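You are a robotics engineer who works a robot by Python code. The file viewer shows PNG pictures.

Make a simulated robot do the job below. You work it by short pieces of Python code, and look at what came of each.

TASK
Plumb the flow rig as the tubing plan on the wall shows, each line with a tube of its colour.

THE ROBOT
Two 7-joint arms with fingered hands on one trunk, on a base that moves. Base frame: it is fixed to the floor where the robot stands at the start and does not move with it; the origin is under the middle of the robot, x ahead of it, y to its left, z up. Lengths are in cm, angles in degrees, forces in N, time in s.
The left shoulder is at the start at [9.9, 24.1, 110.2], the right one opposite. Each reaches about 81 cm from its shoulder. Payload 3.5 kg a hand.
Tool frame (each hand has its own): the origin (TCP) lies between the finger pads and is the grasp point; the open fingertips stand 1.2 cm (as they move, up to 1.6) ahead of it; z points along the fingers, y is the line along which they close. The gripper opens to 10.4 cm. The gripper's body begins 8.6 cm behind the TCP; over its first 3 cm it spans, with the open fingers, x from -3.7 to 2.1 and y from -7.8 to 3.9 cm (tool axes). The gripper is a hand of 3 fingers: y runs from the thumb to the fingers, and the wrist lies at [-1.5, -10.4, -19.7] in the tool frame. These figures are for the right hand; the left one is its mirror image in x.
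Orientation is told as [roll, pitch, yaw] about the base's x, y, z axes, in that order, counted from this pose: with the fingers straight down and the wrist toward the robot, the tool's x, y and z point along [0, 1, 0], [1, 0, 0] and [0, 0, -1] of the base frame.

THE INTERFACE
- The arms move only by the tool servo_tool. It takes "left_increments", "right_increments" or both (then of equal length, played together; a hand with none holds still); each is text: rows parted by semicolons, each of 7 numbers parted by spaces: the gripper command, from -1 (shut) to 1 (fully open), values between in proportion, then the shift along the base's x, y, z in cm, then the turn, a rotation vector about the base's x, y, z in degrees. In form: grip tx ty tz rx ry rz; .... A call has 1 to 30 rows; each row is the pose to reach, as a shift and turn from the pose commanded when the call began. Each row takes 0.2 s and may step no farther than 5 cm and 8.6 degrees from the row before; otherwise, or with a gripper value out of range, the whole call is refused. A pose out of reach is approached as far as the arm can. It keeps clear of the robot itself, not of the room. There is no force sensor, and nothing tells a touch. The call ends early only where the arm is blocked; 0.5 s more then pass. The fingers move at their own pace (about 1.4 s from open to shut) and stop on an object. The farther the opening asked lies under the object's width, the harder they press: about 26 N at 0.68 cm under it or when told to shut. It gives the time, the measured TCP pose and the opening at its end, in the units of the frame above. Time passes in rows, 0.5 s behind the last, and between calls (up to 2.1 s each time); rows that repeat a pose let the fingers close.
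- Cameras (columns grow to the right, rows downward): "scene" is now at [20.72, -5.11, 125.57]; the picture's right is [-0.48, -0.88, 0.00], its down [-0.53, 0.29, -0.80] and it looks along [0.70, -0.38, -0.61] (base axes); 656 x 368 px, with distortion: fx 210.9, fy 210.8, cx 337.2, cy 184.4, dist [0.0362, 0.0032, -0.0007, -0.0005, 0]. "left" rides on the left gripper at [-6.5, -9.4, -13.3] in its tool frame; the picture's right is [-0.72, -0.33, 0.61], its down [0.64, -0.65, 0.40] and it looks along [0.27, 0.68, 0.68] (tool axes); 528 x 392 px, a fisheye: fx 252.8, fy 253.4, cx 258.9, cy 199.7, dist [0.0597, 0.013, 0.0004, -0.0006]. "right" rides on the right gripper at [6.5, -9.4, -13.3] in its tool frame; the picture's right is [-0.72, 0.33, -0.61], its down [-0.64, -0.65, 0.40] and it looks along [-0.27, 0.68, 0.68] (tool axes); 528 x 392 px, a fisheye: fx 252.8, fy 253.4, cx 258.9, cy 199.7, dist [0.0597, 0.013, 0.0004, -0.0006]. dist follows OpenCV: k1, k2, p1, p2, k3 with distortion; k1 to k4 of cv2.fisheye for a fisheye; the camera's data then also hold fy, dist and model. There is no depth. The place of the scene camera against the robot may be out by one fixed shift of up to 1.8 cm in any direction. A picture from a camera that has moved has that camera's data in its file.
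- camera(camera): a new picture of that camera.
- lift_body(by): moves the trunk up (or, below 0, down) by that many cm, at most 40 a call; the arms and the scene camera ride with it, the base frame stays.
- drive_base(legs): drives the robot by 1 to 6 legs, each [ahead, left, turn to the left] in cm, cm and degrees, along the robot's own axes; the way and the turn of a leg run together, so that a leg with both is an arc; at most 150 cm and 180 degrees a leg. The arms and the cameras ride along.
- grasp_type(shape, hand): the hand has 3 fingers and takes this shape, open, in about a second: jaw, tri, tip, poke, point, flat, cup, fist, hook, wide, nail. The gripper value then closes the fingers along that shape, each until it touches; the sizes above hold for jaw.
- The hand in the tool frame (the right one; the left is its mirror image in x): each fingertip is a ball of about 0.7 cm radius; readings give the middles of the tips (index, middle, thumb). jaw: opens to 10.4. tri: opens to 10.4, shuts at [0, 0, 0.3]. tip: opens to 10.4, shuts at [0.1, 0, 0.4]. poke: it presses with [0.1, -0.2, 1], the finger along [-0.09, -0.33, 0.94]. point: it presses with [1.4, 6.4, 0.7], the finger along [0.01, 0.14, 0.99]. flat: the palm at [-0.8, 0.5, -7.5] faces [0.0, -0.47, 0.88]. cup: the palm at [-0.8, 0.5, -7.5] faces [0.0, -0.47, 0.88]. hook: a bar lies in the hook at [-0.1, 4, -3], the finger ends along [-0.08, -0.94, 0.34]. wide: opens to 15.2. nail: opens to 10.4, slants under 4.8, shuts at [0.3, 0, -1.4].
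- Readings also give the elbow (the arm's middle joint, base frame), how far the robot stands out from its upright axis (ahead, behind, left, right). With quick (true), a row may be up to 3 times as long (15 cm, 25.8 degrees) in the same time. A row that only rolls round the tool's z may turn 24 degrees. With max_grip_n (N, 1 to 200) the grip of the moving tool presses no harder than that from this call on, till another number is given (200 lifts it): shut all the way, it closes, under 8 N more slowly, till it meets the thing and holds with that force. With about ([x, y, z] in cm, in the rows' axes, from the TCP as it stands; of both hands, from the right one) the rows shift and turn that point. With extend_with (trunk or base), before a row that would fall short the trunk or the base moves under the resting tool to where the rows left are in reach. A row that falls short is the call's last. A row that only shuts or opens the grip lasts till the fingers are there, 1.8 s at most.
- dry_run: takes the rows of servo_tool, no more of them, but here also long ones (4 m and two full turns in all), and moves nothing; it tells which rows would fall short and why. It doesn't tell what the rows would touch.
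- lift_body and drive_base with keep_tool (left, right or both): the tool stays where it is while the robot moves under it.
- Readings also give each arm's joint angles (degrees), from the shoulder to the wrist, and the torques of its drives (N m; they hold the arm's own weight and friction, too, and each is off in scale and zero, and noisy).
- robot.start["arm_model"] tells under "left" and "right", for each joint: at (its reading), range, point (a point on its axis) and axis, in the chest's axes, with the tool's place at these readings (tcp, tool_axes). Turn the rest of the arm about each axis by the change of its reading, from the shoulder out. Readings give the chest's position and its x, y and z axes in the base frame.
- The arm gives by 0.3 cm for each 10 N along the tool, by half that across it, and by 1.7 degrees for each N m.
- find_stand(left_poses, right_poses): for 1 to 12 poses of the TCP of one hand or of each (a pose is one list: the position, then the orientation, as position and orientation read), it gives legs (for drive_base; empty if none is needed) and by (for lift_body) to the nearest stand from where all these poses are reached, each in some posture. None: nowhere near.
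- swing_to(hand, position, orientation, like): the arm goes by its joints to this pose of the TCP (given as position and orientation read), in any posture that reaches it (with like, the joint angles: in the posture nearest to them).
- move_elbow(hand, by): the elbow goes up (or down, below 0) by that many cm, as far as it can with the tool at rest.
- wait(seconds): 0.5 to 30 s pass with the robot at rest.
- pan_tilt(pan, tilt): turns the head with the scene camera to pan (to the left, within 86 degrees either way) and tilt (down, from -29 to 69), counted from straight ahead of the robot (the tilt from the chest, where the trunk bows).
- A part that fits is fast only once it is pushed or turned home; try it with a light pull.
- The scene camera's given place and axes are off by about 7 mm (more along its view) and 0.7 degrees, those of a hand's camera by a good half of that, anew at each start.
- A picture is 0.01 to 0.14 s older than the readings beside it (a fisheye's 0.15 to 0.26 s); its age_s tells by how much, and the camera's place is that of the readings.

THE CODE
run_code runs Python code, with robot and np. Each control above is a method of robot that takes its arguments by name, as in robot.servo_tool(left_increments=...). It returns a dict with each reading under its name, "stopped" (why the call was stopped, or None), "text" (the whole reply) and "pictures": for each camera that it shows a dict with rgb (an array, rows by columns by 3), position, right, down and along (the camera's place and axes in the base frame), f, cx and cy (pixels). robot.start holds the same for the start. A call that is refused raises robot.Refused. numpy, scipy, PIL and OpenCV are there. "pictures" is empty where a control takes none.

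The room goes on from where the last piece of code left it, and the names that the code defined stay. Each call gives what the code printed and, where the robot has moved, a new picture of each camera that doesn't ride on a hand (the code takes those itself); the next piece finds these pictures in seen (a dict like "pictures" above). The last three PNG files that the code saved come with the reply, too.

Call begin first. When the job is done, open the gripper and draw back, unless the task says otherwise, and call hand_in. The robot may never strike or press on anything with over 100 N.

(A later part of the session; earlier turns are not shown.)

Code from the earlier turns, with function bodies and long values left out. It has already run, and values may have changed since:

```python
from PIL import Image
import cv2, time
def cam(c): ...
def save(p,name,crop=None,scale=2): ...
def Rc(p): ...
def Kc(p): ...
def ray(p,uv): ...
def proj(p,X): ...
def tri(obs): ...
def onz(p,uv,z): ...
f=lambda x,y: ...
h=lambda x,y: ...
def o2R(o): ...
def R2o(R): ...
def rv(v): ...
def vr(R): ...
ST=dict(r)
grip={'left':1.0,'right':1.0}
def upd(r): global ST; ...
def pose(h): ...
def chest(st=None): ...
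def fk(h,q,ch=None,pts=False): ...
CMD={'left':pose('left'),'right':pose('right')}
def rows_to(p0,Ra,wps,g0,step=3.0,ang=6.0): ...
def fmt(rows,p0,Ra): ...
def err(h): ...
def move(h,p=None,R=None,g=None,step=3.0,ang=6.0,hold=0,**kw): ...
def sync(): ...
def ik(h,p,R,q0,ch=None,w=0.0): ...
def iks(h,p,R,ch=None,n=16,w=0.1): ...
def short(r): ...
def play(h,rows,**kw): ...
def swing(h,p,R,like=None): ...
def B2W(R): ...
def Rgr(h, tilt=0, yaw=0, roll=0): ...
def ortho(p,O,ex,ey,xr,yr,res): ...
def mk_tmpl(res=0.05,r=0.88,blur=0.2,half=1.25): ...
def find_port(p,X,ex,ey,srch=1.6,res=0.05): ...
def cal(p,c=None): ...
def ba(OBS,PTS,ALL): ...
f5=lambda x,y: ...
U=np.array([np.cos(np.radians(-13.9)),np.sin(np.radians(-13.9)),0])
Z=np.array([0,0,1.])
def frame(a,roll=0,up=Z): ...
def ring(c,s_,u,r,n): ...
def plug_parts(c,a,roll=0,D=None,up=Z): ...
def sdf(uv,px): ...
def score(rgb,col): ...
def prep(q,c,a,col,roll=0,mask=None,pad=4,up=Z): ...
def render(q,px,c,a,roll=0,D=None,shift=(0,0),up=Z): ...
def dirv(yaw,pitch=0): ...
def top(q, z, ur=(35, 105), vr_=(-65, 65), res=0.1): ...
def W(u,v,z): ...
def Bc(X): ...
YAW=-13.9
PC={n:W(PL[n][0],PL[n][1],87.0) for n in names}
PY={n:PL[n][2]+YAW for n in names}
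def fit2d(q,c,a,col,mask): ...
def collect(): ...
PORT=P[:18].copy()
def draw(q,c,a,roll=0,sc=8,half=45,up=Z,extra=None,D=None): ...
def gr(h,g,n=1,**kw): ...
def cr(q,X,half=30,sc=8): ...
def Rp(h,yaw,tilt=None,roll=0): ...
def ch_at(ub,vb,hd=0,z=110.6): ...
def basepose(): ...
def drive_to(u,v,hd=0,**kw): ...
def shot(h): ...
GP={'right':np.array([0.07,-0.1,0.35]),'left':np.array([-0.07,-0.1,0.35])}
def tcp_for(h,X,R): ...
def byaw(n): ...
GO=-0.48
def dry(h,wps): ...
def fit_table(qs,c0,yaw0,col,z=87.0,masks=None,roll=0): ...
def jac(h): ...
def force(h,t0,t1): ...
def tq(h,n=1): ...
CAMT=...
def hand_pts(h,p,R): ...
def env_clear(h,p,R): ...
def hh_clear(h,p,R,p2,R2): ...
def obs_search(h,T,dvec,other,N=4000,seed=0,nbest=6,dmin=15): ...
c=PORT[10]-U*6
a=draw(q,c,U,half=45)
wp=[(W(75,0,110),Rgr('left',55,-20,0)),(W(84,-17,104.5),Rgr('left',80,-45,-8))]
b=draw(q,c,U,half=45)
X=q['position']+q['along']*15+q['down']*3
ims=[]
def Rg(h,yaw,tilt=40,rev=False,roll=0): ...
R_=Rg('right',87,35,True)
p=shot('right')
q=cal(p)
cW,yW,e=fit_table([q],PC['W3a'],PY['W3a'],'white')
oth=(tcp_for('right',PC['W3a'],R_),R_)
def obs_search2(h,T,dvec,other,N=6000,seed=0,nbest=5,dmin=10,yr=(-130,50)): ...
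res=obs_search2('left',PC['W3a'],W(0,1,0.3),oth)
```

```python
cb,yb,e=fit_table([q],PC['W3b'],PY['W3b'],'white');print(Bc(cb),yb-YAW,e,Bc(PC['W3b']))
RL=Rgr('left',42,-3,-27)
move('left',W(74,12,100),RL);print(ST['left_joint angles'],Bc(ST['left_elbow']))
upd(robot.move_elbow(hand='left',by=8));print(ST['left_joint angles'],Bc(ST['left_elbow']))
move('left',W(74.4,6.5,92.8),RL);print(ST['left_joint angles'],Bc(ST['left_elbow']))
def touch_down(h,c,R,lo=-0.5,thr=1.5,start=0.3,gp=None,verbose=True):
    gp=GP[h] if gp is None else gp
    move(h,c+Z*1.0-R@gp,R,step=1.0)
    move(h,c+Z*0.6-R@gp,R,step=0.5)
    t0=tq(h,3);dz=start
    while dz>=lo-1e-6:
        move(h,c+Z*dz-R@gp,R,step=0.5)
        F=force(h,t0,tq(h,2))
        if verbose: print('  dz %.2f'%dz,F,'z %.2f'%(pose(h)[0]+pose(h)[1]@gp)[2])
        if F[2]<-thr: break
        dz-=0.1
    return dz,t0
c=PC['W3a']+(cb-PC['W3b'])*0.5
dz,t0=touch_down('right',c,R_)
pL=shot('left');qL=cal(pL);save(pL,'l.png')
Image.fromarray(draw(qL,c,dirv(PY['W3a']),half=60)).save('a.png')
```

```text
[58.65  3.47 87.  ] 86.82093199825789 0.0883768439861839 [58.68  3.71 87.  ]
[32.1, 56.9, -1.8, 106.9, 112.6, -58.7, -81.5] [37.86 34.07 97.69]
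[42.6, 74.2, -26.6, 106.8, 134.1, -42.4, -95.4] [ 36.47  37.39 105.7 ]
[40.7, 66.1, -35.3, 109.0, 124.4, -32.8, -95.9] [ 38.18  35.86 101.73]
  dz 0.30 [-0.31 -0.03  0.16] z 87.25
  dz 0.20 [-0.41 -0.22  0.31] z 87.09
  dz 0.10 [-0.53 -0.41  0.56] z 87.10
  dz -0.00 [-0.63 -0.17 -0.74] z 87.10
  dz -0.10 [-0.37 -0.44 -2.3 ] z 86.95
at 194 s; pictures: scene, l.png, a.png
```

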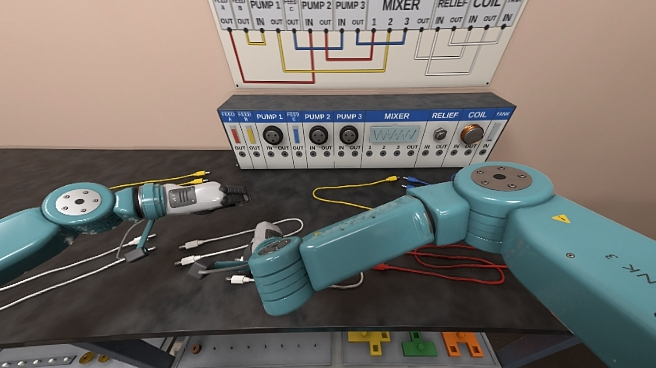

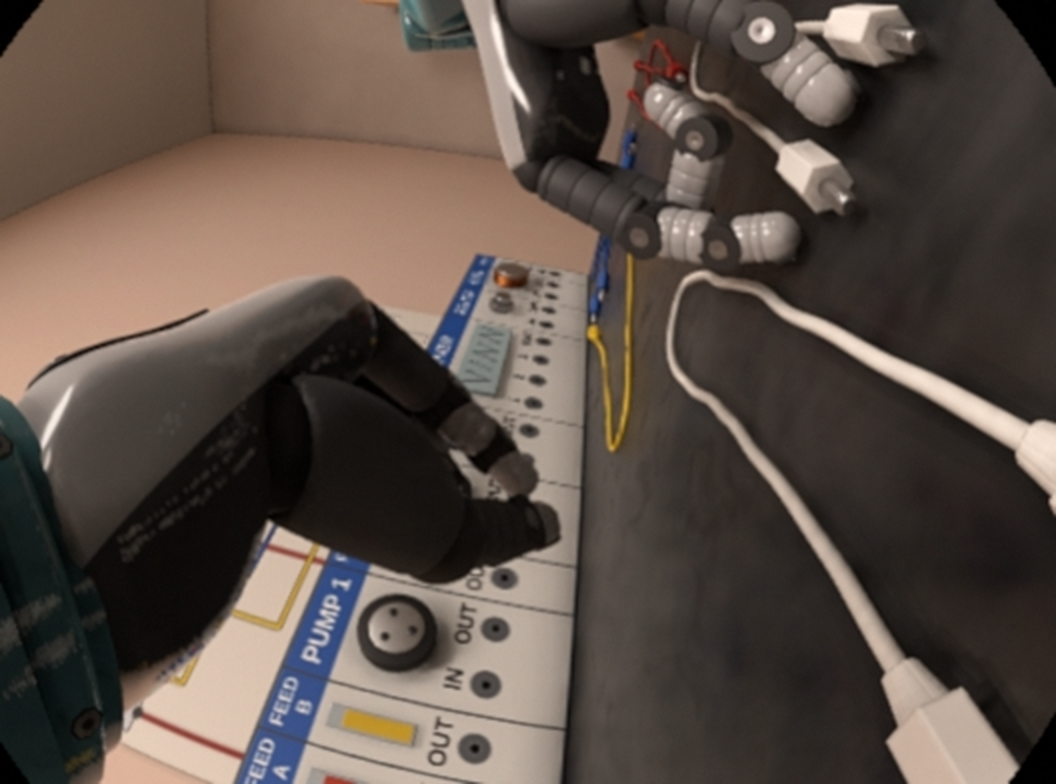

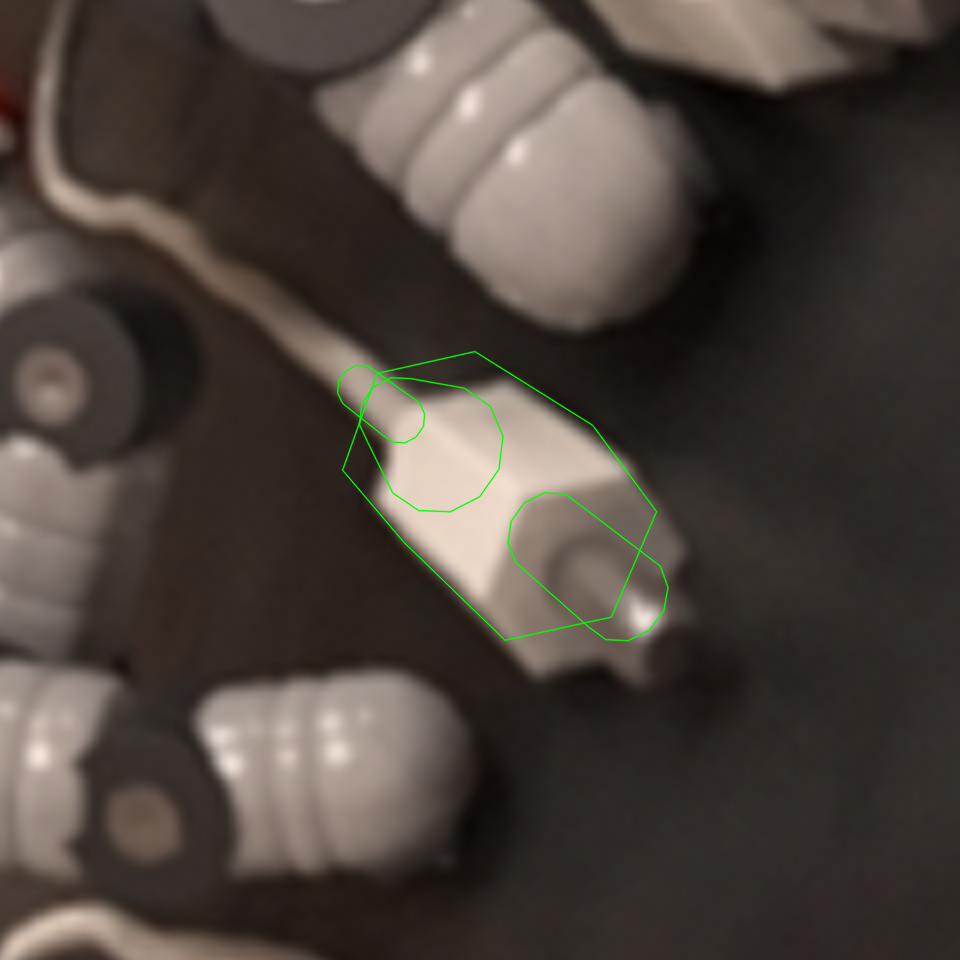

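```python
move('right',tcp_for('right',c+Z*0.02,R_),R_,step=0.5)
ims=[]
def rec(lbl,half=50,sc=4):
    p=shot('left');q=cal(p);im=cr(q,pose('right')[0]+pose('right')[1]@GP['right'],half,sc).copy()
    cv2.putText(im,lbl,(5,20),0,0.6,(0,255,0),1);ims.append(im)
    print(lbl,ST['t'],ST['right_width'],ST['right_fingertips'][0],ST['right_fingertips'][2])
def grid(ims,n,name='a.png'):
    ims=list(ims)
    while len(ims)%n: ims.append(ims[0]*0)
    Image.fromarray(np.vstack([np.hstack(ims[i:i+n]) for i in range(0,len(ims),n)])).save(name)
gr('right',-0.68,1,max_grip_n=5);rec('g-.68')
gr('right',-1,1,max_grip_n=5);rec('shut5')
upd(robot.wait(seconds=1));rec('wait')
move('right',CMD['right'][0]+Z*1,step=0.5);rec('lift')
for i in range(4):
    upd(robot.wait(seconds=4));rec('w%d'%i)
grid(ims,4)
```

```text
g-.68 194.7 2.07 [0.02, 1.42, 0.37] [0.02, -1.59, 0.22]
shut5 195.7 1.52 [0.15, 1.09, 0.41] [-0.03, -1.35, 0.23]
wait 196.7 1.45 [0.11, 1.09, 0.31] [-0.03, -1.35, 0.23]
lift 197.5 0.68 [0.09, 0.95, 0.46] [0.06, -1.14, 0.21]
w0 201.6 0.0 [0.24, 0.38, 0.41] [-0.08, -0.57, 0.39]
w1 205.7 0.0 [0.14, 0.4, 0.36] [-0.01, -0.63, 0.45]
w2 209.7 0.0 [0.14, 0.4, 0.36] [-0.01, -0.63, 0.45]
w3 213.7 0.0 [0.14, 0.4, 0.36] [-0.01, -0.63, 0.45]
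at 214 s; pictures: scene, a.png
```

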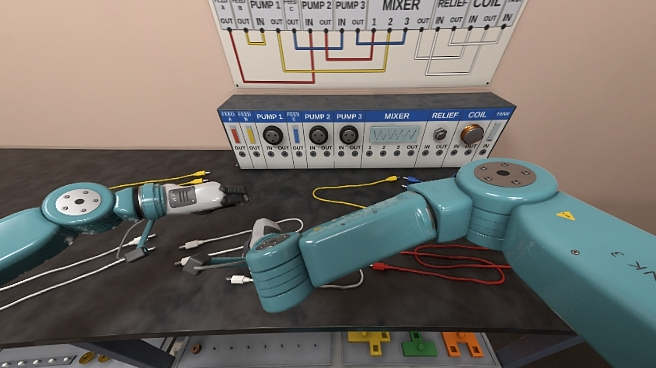

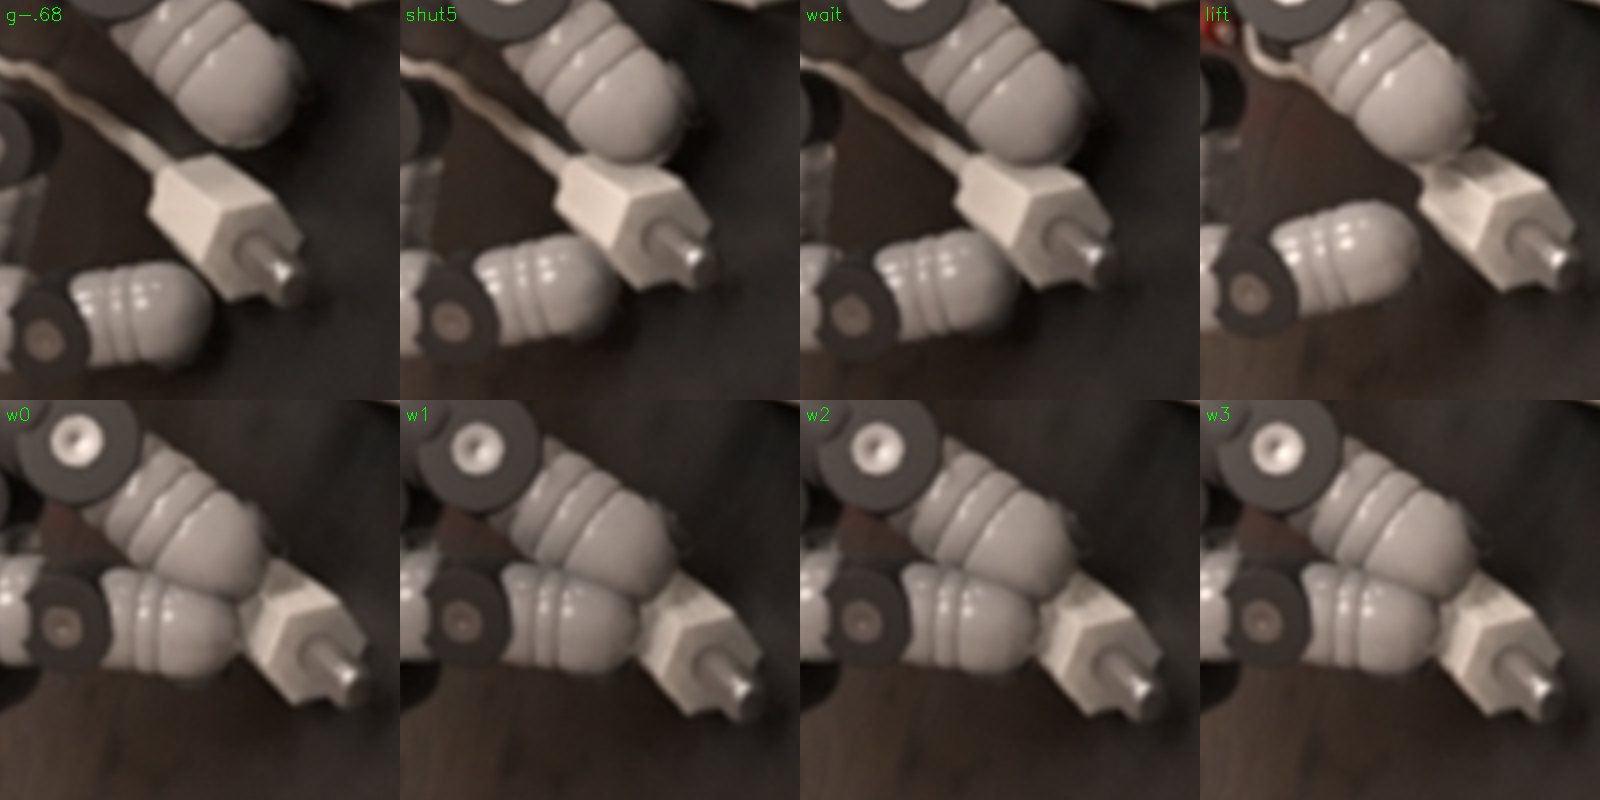

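```python
move('right',CMD['right'][0]+Z*5,step=2)
upd(robot.grasp_type(shape='nail',hand='right'));grip['right']=1
gr('right',GO,max_grip_n=200)
ft=np.array(ST['right_fingertips']);gpn=(ft[0]+ft[2])/2;print(ft,gpn)
R_=Rg('right',87,0,True)
move('right',c+Z*5-R_@gpn,R_)
upd(robot.wait(seconds=0.5))
p=shot('right');q=cal(p);save(p,'r.png')
pL=shot('left');qL=cal(pL)
print(ST['right_joint angles'])
cL,yL,e=fit_table([qL],c,PY['W3a'],'white');print(Bc(cL),yL-YAW,e)
Image.fromarray(np.hstack([draw(qL,cL,dirv(yL),half=45),draw(q,c,dirv(PY['W3a']),half=45)])).save('a.png')
```

```text
[[ 0.16  1.85 -1.47]
 [-0.92 -0.35 -4.81]
 [ 0.12 -2.15 -1.59]] [ 0.14 -0.15 -1.53]
[100.8, -21.7, -93.3, 82.0, 54.1, -97.1, 104.7]
[62.91  3.79 87.  ] 85.50575688908779 0.3082998137173391
at 220 s; pictures: scene, r.png, a.png
```

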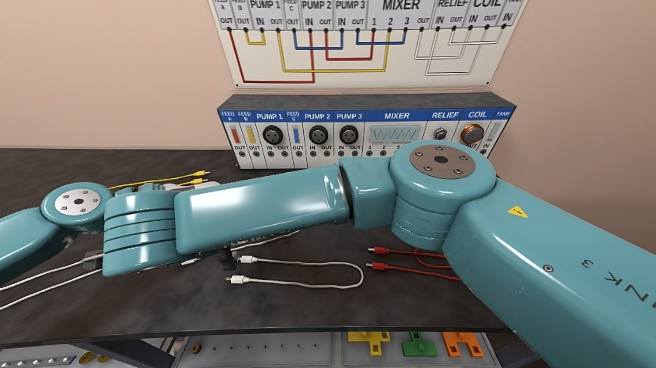

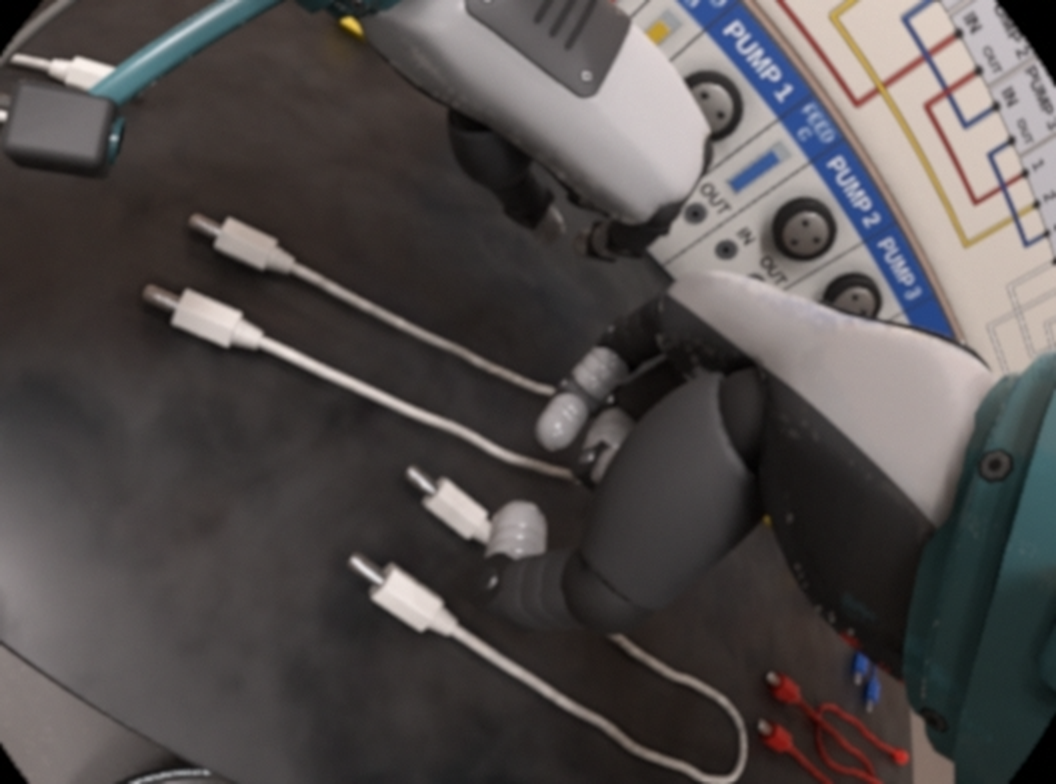

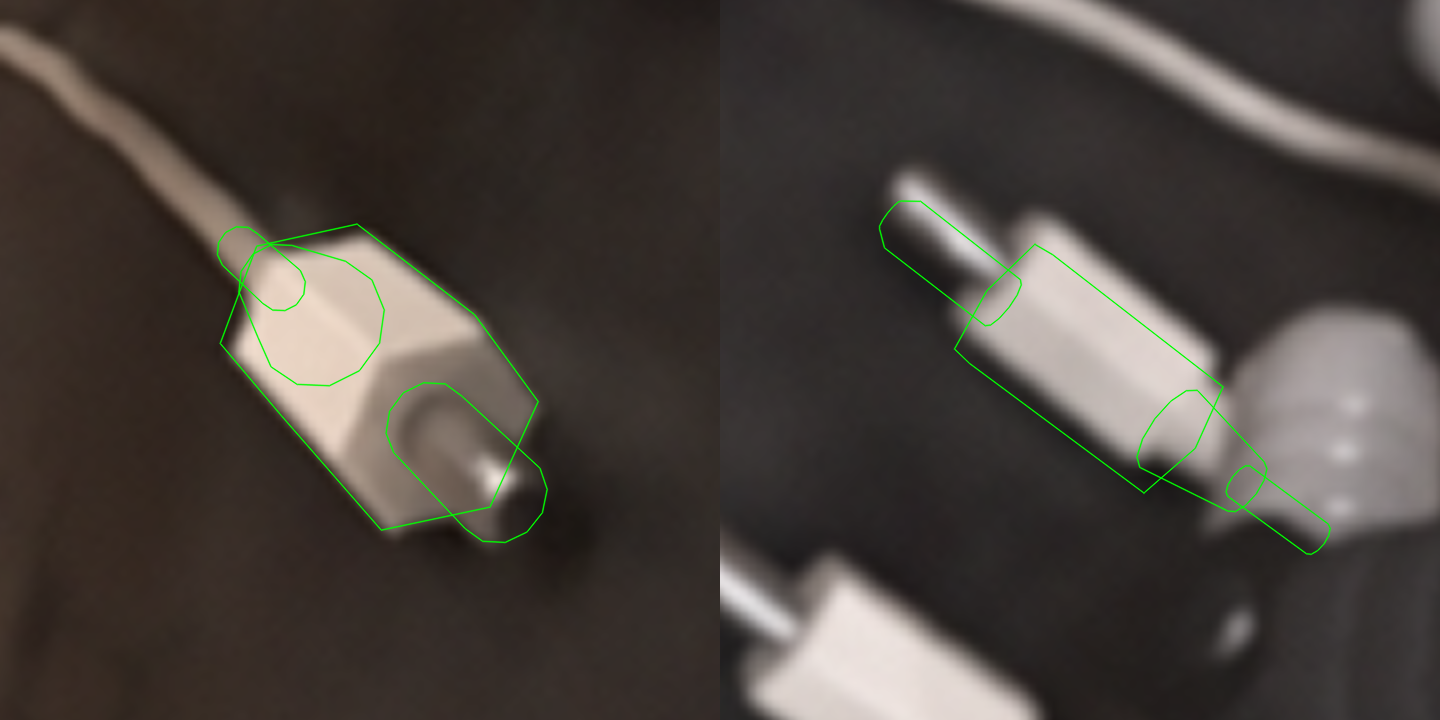

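```python
move('right',CMD['right'][0]+Z*3)
upd(robot.grasp_type(shape='tip',hand='right'));grip['right']=1
gr('right',GO,max_grip_n=200)
c=W(62.88,3.55,87.0)
R_=Rg('right',86.5,35,True)
move('right',tcp_for('right',c+Z*3,R_),R_)
dz,t0=touch_down('right',c,R_,thr=5,start=0.1,lo=-0.6)
ims=[]
rec('down')
gr('right',-0.66,1,max_grip_n=15);print(force('right',t0,tq('right',2)));rec('g-.66')
gr('right',-1,1,max_grip_n=15);print(force('right',t0,tq('right',2)));rec('shut15')
move('right',CMD['right'][0]+Z*0.4,step=0.5);rec('lift.4')
move('right',CMD['right'][0]+Z*0.8,step=0.5);rec('lift')
for i in range(3):
    upd(robot.wait(seconds=4));rec('w%d'%i)
grid(ims,4)
```

```text
dz 0.10 [ 0.5   0.79 -0.61] z 87.18
  dz 0.00 [ 0.35  0.59 -0.49] z 86.95
  dz -0.10 [ 0.02  0.23 -1.6 ] z 86.90
  dz -0.20 [ 0.45  1.19 -4.44] z 87.00
  dz -0.30 [ 1.64  2.95 -7.23] z 86.98
down 232.4 2.88 [0.07, 1.91, 0.42] [-0.01, -2.12, 0.36]
[ 0.62  0.44 -4.3 ]
g-.66 233.6 1.65 [0.06, 1.0, 0.27] [0.23, -1.39, 0.21]
[ 0.78  1.04 -4.93]
shut15 234.8 1.31 [0.06, 1.0, 0.27] [0.04, -1.37, 0.16]
lift.4 235.5 1.16 [0.12, 1.01, 0.39] [0.15, -1.29, 0.22]
lift 236.4 1.15 [0.24, 0.9, 0.32] [0.2, -1.28, 0.25]
w0 240.4 0.0 [0.36, 0.15, 0.4] [-0.05, -0.8, 0.37]
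w1 244.4 0.0 [0.36, 0.15, 0.4] [-0.05, -0.8, 0.37]
w2 248.4 0.0 [0.36, 0.15, 0.4] [-0.05, -0.8, 0.37]
at 248 s; pictures: scene, a.png
```

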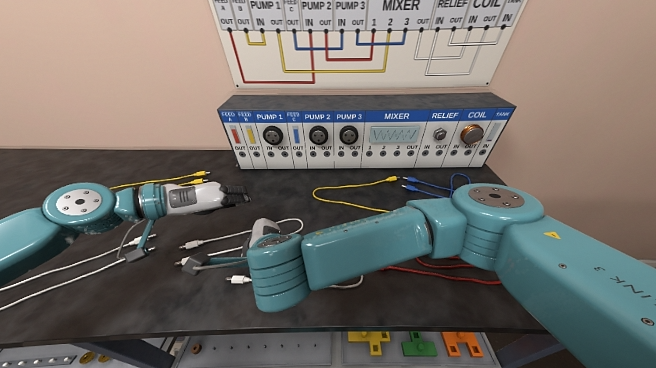

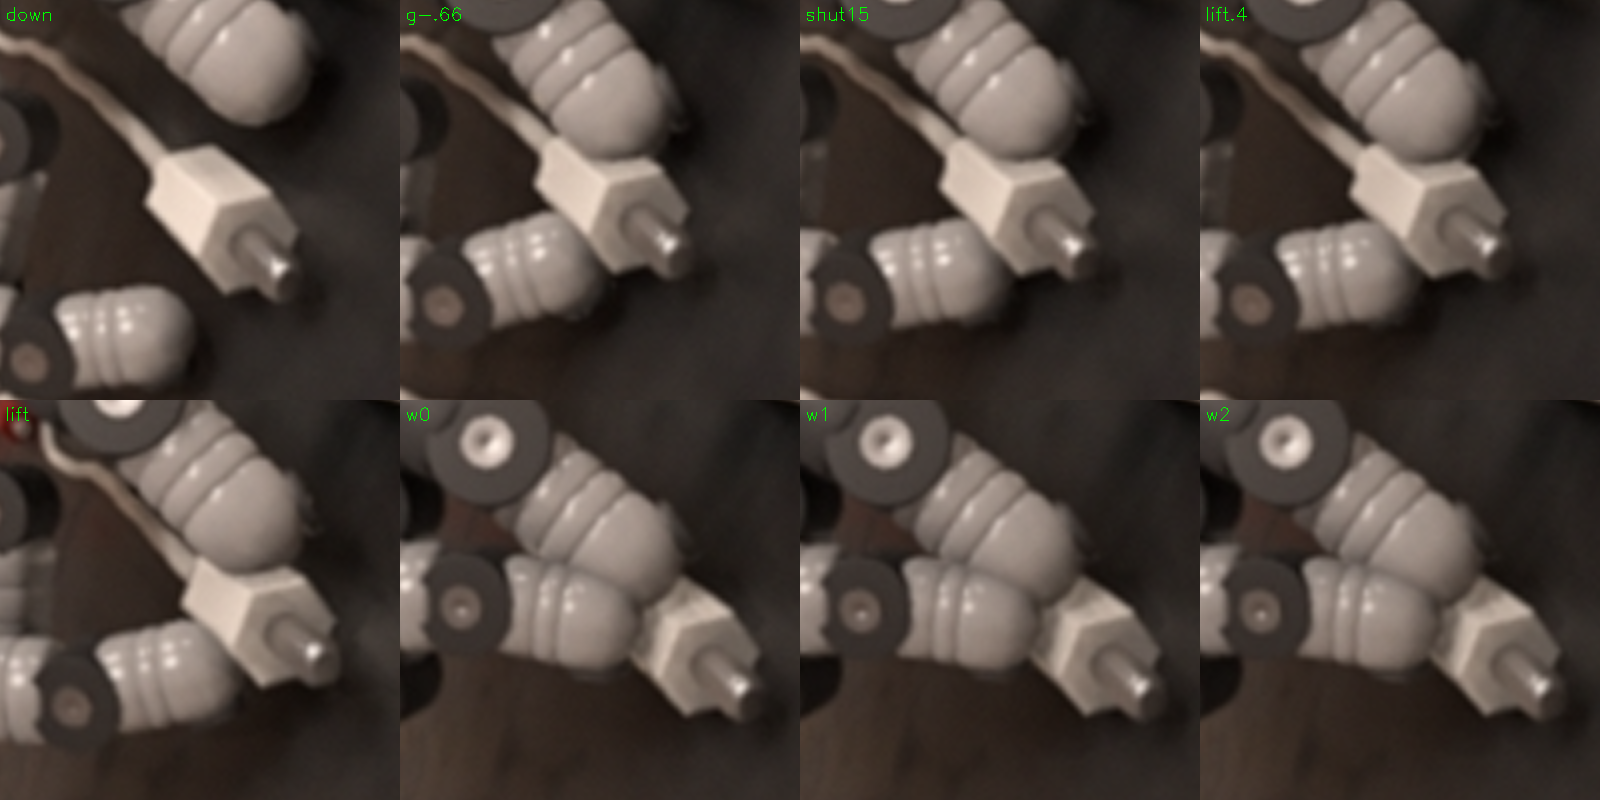

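```python
move('right',CMD['right'][0]+Z*4)
upd(robot.grasp_type(shape='jaw',hand='right'));grip['right']=1
gr('right',GO,max_grip_n=200)
drive_to(19,-6,keep_tool='both')
print(ST['right_joint angles'],ST['left_joint angles'],Bc(ST['left_elbow']),ST['right_fingertips'])
R_=Rg('right',86.5,5,True)
gpj=np.array([-0.12,-0.1,0.35])
move('right',c+Z*5-R_@gpj,R_)
upd(robot.wait(seconds=0.5))
p=shot('right');q=cal(p)
Image.fromarray(draw(q,c,dirv(86.5+YAW),half=60)).save('b.png')
```

```text
base [18.9 -6.2 -0.5]
[90.5, 16.5, -90.9, 123.5, 31.5, -78.5, 125.4] [55.4, 57.3, -52.7, 113.2, 97.3, -23.9, -68.7] [ 42.39  41.88 100.44] [[0.67, 2.06, 0.44], [-1.06, 1.98, 0.38], [-0.03, -2.04, 0.32]]
at 257 s; pictures: scene, b.png
```

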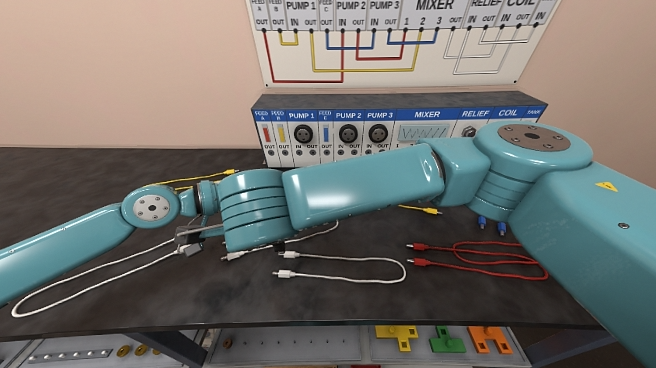

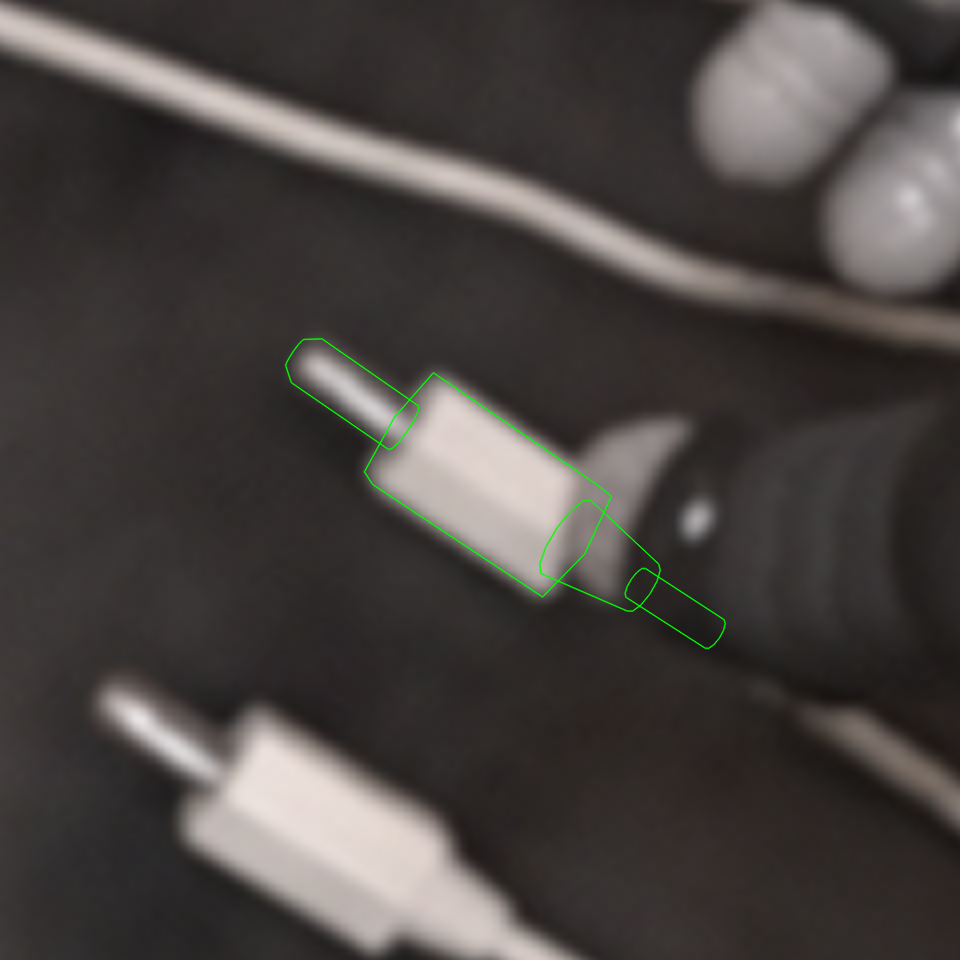

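```python
R_=Rg('right',86.5,2,True);gpj=np.array([-0.2,0,0.35])
dz,t0=touch_down('right',c,R_,thr=3,start=0.2,lo=-0.6,gp=gpj)
def rec(lbl,half=50,sc=4,ho='left',hh='right',gp=None):
    gp=GP[hh] if gp is None else gp
    p=shot(ho);q=cal(p);im=cr(q,pose(hh)[0]+pose(hh)[1]@gp,half,sc).copy()
    cv2.putText(im,lbl,(5,20),0,0.6,(0,255,0),1);ims.append(im)
    print(lbl,ST['t'],ST[hh+'_width'],ST[hh+'_fingertips'])
ims=[]
rec('down')
gr('right',-1,1,max_grip_n=10);print(force('right',t0,tq('right',2)));rec('shut10')
move('right',CMD['right'][0]+Z*0.4,step=0.5);rec('lift.4')
move('right',CMD['right'][0]+Z*0.8,step=0.5);rec('lift')
for i in range(4):
    upd(robot.wait(seconds=2+2*i));rec('w%d'%i)
grid(ims,4)
```

```text
dz 0.20 [-0.31  0.23  0.2 ] z 87.26
  dz 0.10 [-0.   0.2 -0.2] z 87.14
  dz 0.00 [-0.12  0.32 -0.01] z 87.12
  dz -0.10 [-0.31  0.17  0.26] z 87.00
  dz -0.20 [-0.39  0.1  -0.21] z 86.89
  dz -0.30 [ 0.64  1.06 -4.72] z 86.85
down 265.8 2.74 [[0.67, 2.06, 0.44], [-1.11, 2.11, 0.45], [-0.03, -2.04, 0.32]]
[ 0.99 -0.53 -3.72]
shut10 267.1 0.72 [[0.61, 0.75, 0.39], [-1.08, 0.94, 0.4], [0.02, -1.72, 0.44]]
lift.4 268.0 0.72 [[0.51, 0.42, 0.29], [-1.1, 0.78, 0.37], [0.01, -1.21, 0.17]]
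lift 268.9 0.35 [[0.64, 0.32, 0.35], [-1.08, 0.7, 0.29], [0.05, -0.8, 0.2]]
w0 270.9 0.02 [[0.63, 0.08, 0.4], [-1.14, 0.3, 0.36], [-0.05, -0.72, 0.26]]
w1 274.9 0.02 [[0.63, 0.08, 0.4], [-1.14, 0.3, 0.36], [-0.05, -0.72, 0.26]]
w2 280.9 0.02 [[0.63, 0.08, 0.4], [-1.14, 0.3, 0.36], [-0.05, -0.72, 0.26]]
w3 288.9 0.02 [[0.63, 0.08, 0.4], [-1.14, 0.3, 0.36], [-0.05, -0.72, 0.26]]
at 289 s; pictures: scene, a.png
```

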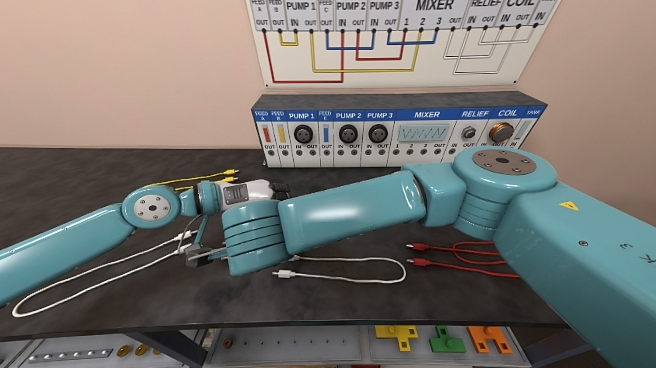

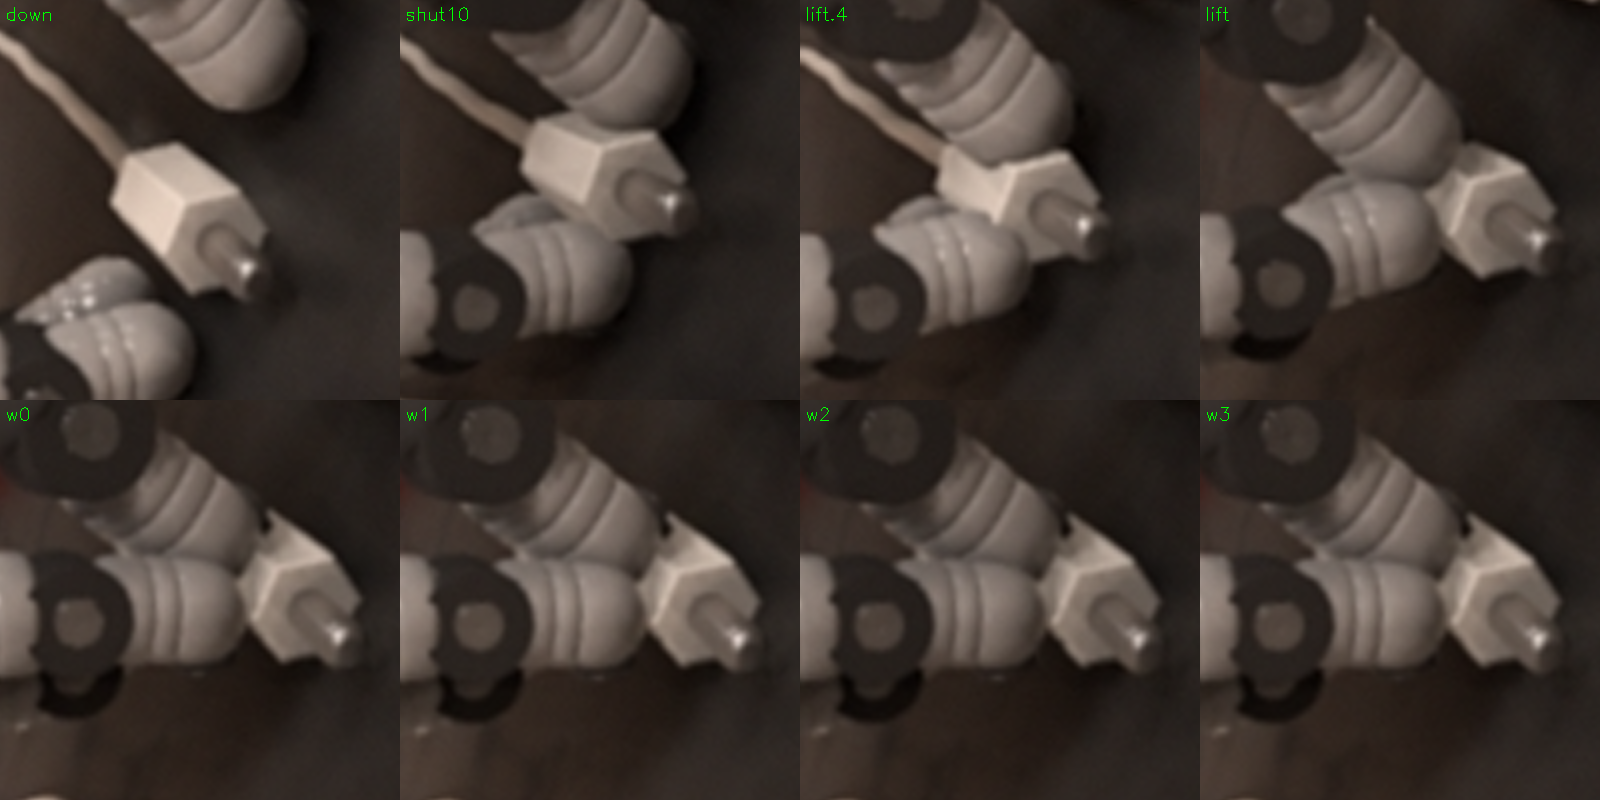

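```python
move('right',CMD['right'][0]+Z*3)
gr('right',GO,max_grip_n=200)
cb=W(58.7,3.6,87)
move('right',cb+Z*4-R_@gpj,R_)
upd(robot.wait(seconds=0.5));q=cal(shot('right'));a=draw(q,cb,dirv(86.5+YAW),half=60,sc=5)
move('right',cb+Z*0.05-R_@gpj,R_,step=1)
gr('right',-1,1,max_grip_n=4)
move('right',W(55.5,7.5,87.05)-R_@gpj,R_,step=1)
gr('right',GO,max_grip_n=200)
move('right',CMD['right'][0]+Z*5)
upd(robot.grasp_type(shape='nail',hand='right'));grip['right']=1
gr('right',GO)
R_=Rg('right',86.5,0,True)
move('right',W(62.2,3.6,93)-R_@gpn,R_)
upd(robot.wait(seconds=0.5));p=shot('right');q=cal(p);save(p,'r.png')
c,y,e=fit_table([q],W(62.2,3.6,87),86.5+YAW,'white');print(Bc(c),y-YAW,e,ST['right_fingertips'])
Image.fromarray(np.hstack([a,draw(q,c,dirv(y),half=60,sc=5)])).save('a.png')
```

```text
[62.51  4.88 87.  ] 92.9708473508365 0.08844666589803299 [[0.21, 2.06, -1.34], [-0.84, -0.41, -4.73], [0.19, -2.09, -1.48]]
at 303 s; pictures: scene, r.png, a.png
```

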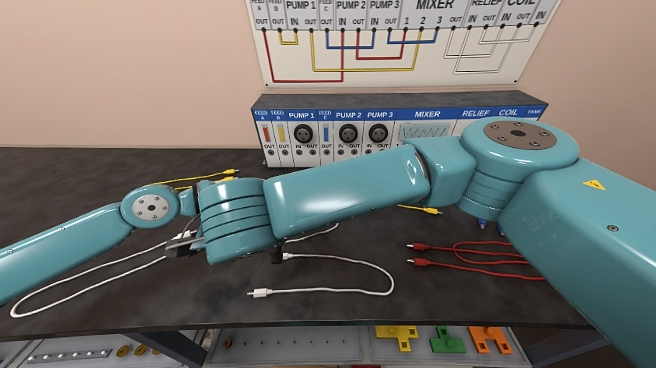

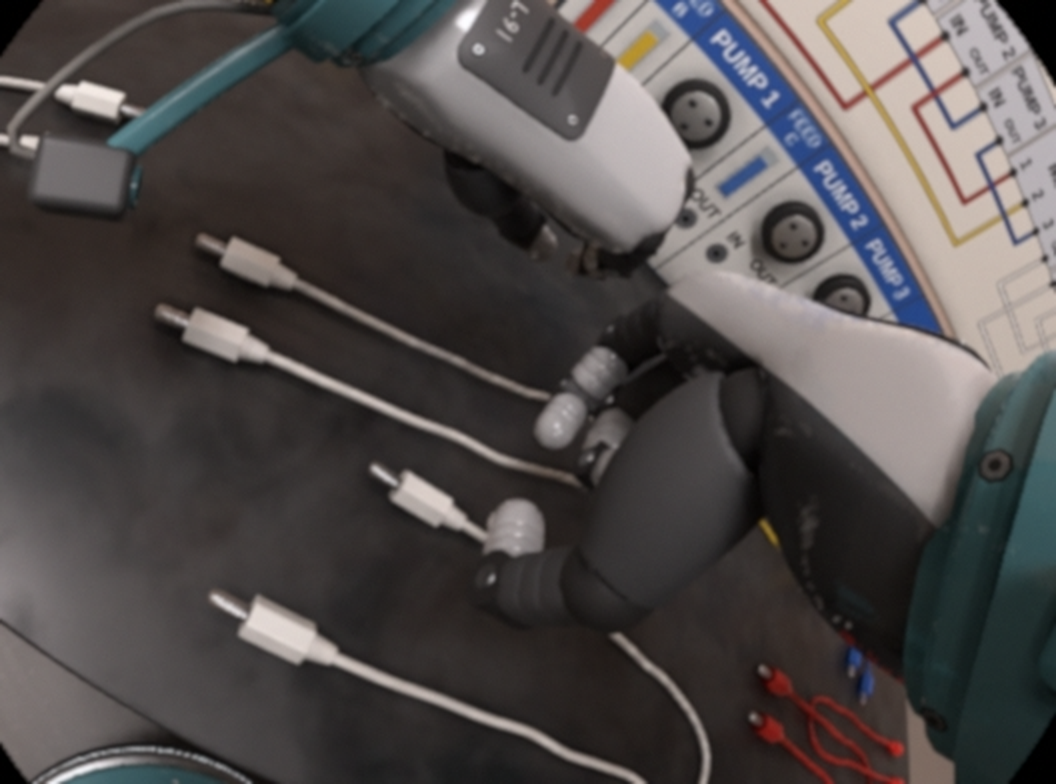

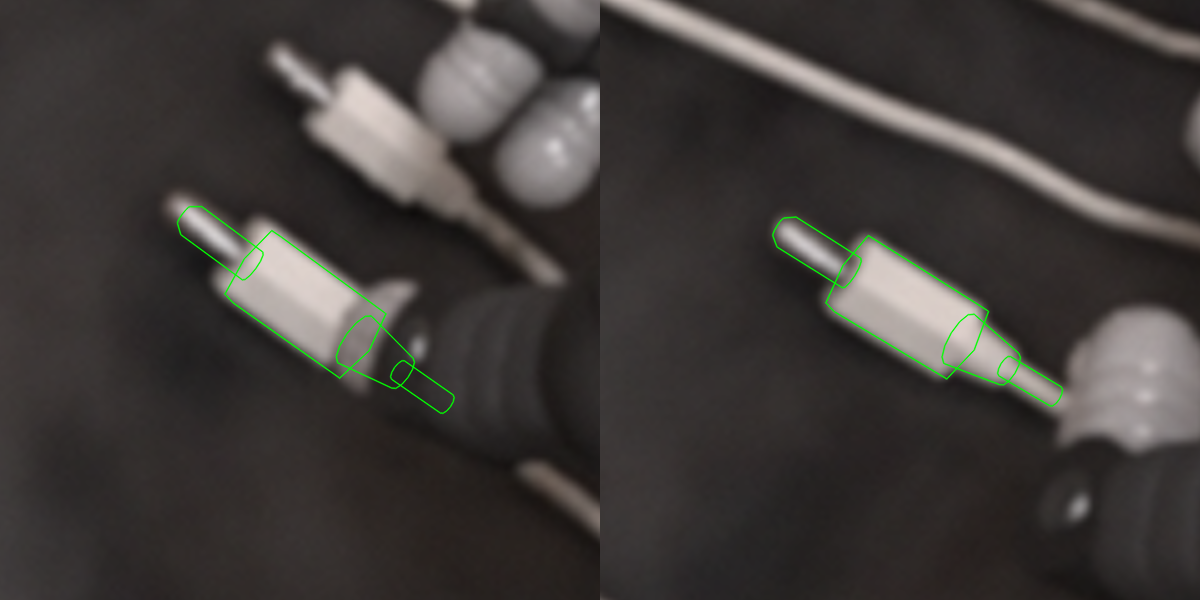

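```python
gpn=np.array([0.2,0,-1.42])
R_=Rg('right',y-YAW,0,True)
move('right',c+Z*3-R_@gpn,R_)
dz,t0=touch_down('right',c,R_,thr=2,start=0.4,lo=-0.6,gp=gpn)
ims=[]
rec('down',gp=gpn)
gr('right',-1,1,max_grip_n=5);print(force('right',t0,tq('right',2)));rec('shut5',gp=gpn)
move('right',CMD['right'][0]+Z*0.4,step=0.5);rec('lift.4',gp=gpn)
move('right',CMD['right'][0]+Z*1.2,step=0.8);rec('lift',gp=gpn)
for i in range(4):
    upd(robot.wait(seconds=2+2*i));rec('w%d'%i,gp=gpn)
grid(ims,4)
```

```text
dz 0.40 [-0.25  0.08  0.27] z 87.41
  dz 0.30 [-0.61 -0.34  1.24] z 87.43
  dz 0.20 [-0.23  0.1   0.23] z 87.35
  dz 0.10 [-0.57 -0.13  0.74] z 87.35
  dz 0.00 [-0.31  0.2   0.08] z 87.22
  dz -0.10 [-0.5   0.05  0.44] z 87.04
  dz -0.20 [-0.33  0.02  0.33] z 86.92
  dz -0.30 [-0.88 -0.18  0.8 ] z 86.79
  dz -0.40 [-0.72 -0.18 -1.51] z 86.68
  dz -0.50 [ 0.3   0.23 -2.73] z 86.72
down 315.9 2.69 [[0.23, 2.02, -1.42], [-0.84, -0.41, -4.73], [0.18, -2.21, -1.45]]
[-0.81  0.09 -1.87]
shut5 317.2 1.23 [[0.28, 1.15, -1.54], [-0.83, -0.37, -4.87], [0.28, -1.47, -1.63]]
lift.4 317.8 1.02 [[0.35, 1.07, -1.44], [-0.86, -0.41, -5.36], [0.21, -1.38, -1.45]]
lift 318.6 1.02 [[0.35, 1.07, -1.44], [-0.86, -0.33, -5.74], [0.21, -1.38, -1.45]]
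w0 320.6 1.02 [[0.35, 1.07, -1.44], [-0.86, -0.33, -5.74], [0.21, -1.38, -1.45]]
w1 324.6 1.02 [[0.35, 1.07, -1.44], [-0.86, -0.33, -5.74], [0.21, -1.38, -1.45]]
w2 330.6 1.02 [[0.35, 1.07, -1.44], [-0.86, -0.33, -5.74], [0.21, -1.38, -1.45]]
w3 338.6 0.96 [[0.43, 1.13, -1.37], [-0.86, -0.33, -5.74], [0.29, -1.36, -1.45]]
at 339 s; pictures: scene, a.png
```

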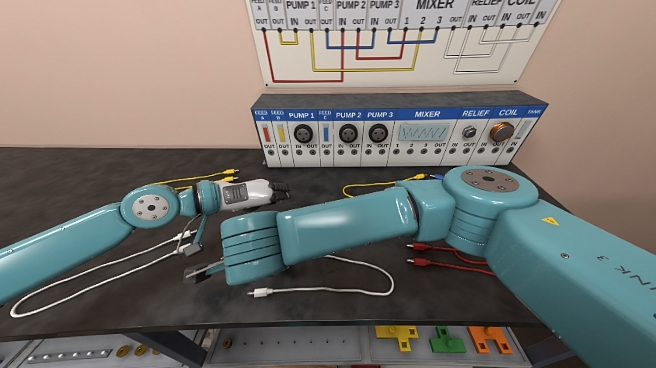

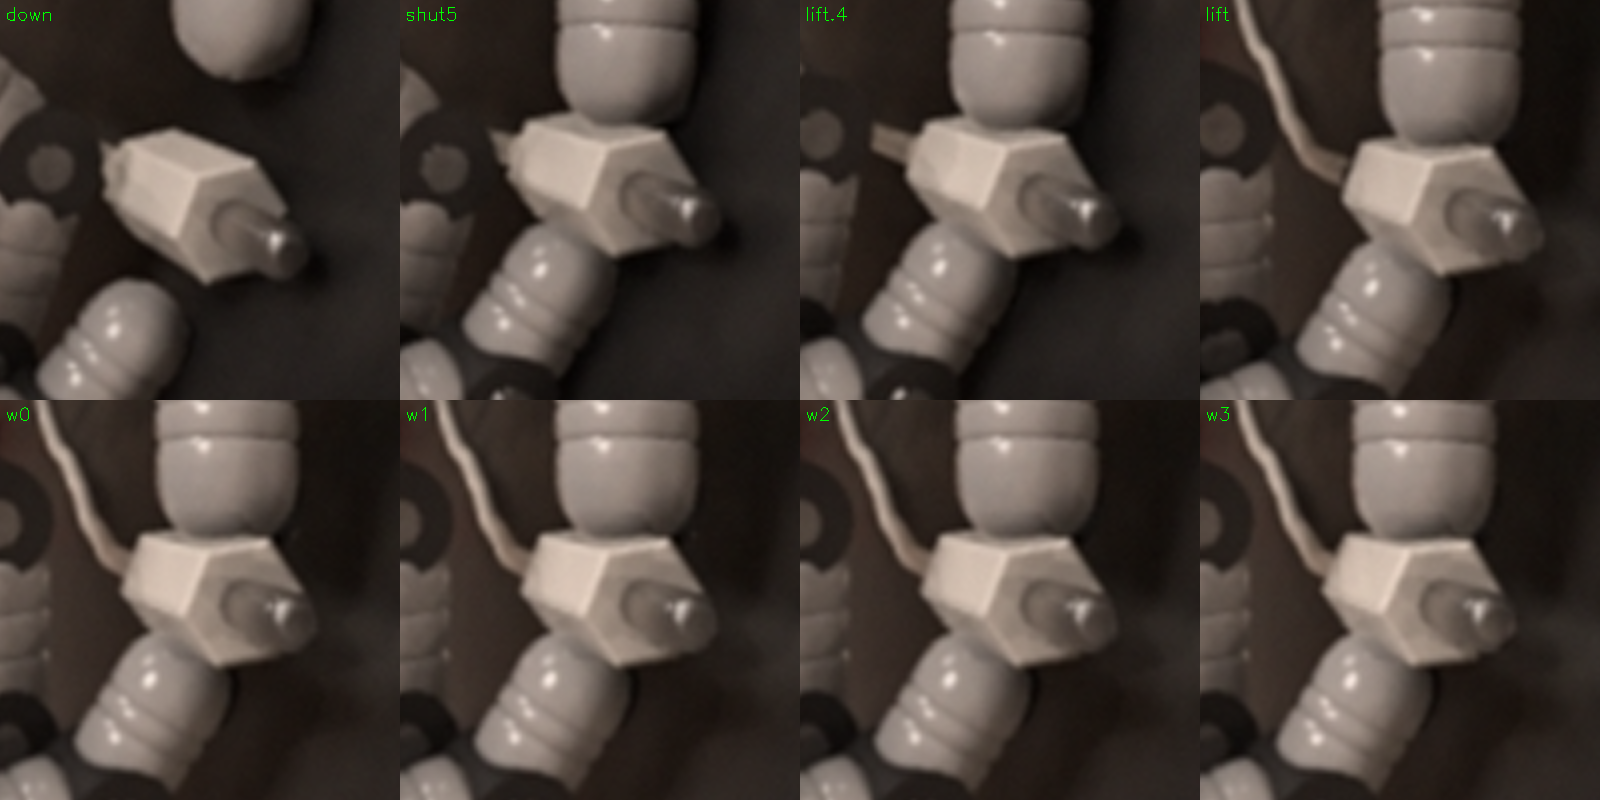

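```python
def held(h,gp=None):
    ft=np.array(ST[h+'_fingertips']);X,R=pose(h);return X+R@((ft[0]+ft[2])/2)
def two(lbl,a,roll=30,hh='right',half=45,sc=4):
    X=held(hh)
    out=[]
    for cm in ['left','right']:
        q=cal(shot(cm));im=draw(q,X,a,roll,half=half,sc=sc);cv2.putText(im,lbl,(5,20),0,0.6,(0,255,0),1);out.append(im)
    ims.append(np.vstack(out));print(lbl,ST['t'],ST[hh+'_width'],ST[hh+'_fingertips'])
ims=[];a=dirv(y)
two('up',a)
X=CMD['right'][0]+R_@gpn
R2=Rg('right',y-YAW,35,True)
def move_about(h,X,R,gp,step=2.0,ang=5.0,**kw):
    X0=CMD[h][0]+CMD[h][1]@gp
    rows=rows_to(X0,CMD[h][1],[(X,R,None)],grip[h],step,ang)
    return play(h,[(g,p-Rr@gp,Rr) for g,p,Rr in rows],**kw)
move_about('right',X+Z*1.0,R2,gpn)
upd(robot.wait(seconds=0.5));two('tilt35',a)
upd(robot.wait(seconds=8));two('wait',a)
gr('right',-1,2,max_grip_n=15);upd(robot.wait(seconds=3));two('15N',a)
grid(ims,4)
```

```text
up 338.6 0.96 [[0.43, 1.13, -1.37], [-0.86, -0.33, -5.74], [0.29, -1.36, -1.45]]
tilt35 340.9 0.96 [[0.43, 1.13, -1.37], [-0.86, -0.33, -5.74], [0.29, -1.36, -1.45]]
wait 348.9 0.94 [[0.42, 0.98, -1.44], [-0.86, -0.33, -5.74], [0.29, -1.36, -1.45]]
15N 352.7 0.81 [[0.46, 0.91, -1.33], [-0.92, -0.2, -5.88], [0.34, -1.28, -1.51]]
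at 353 s; pictures: scene, a.png
```

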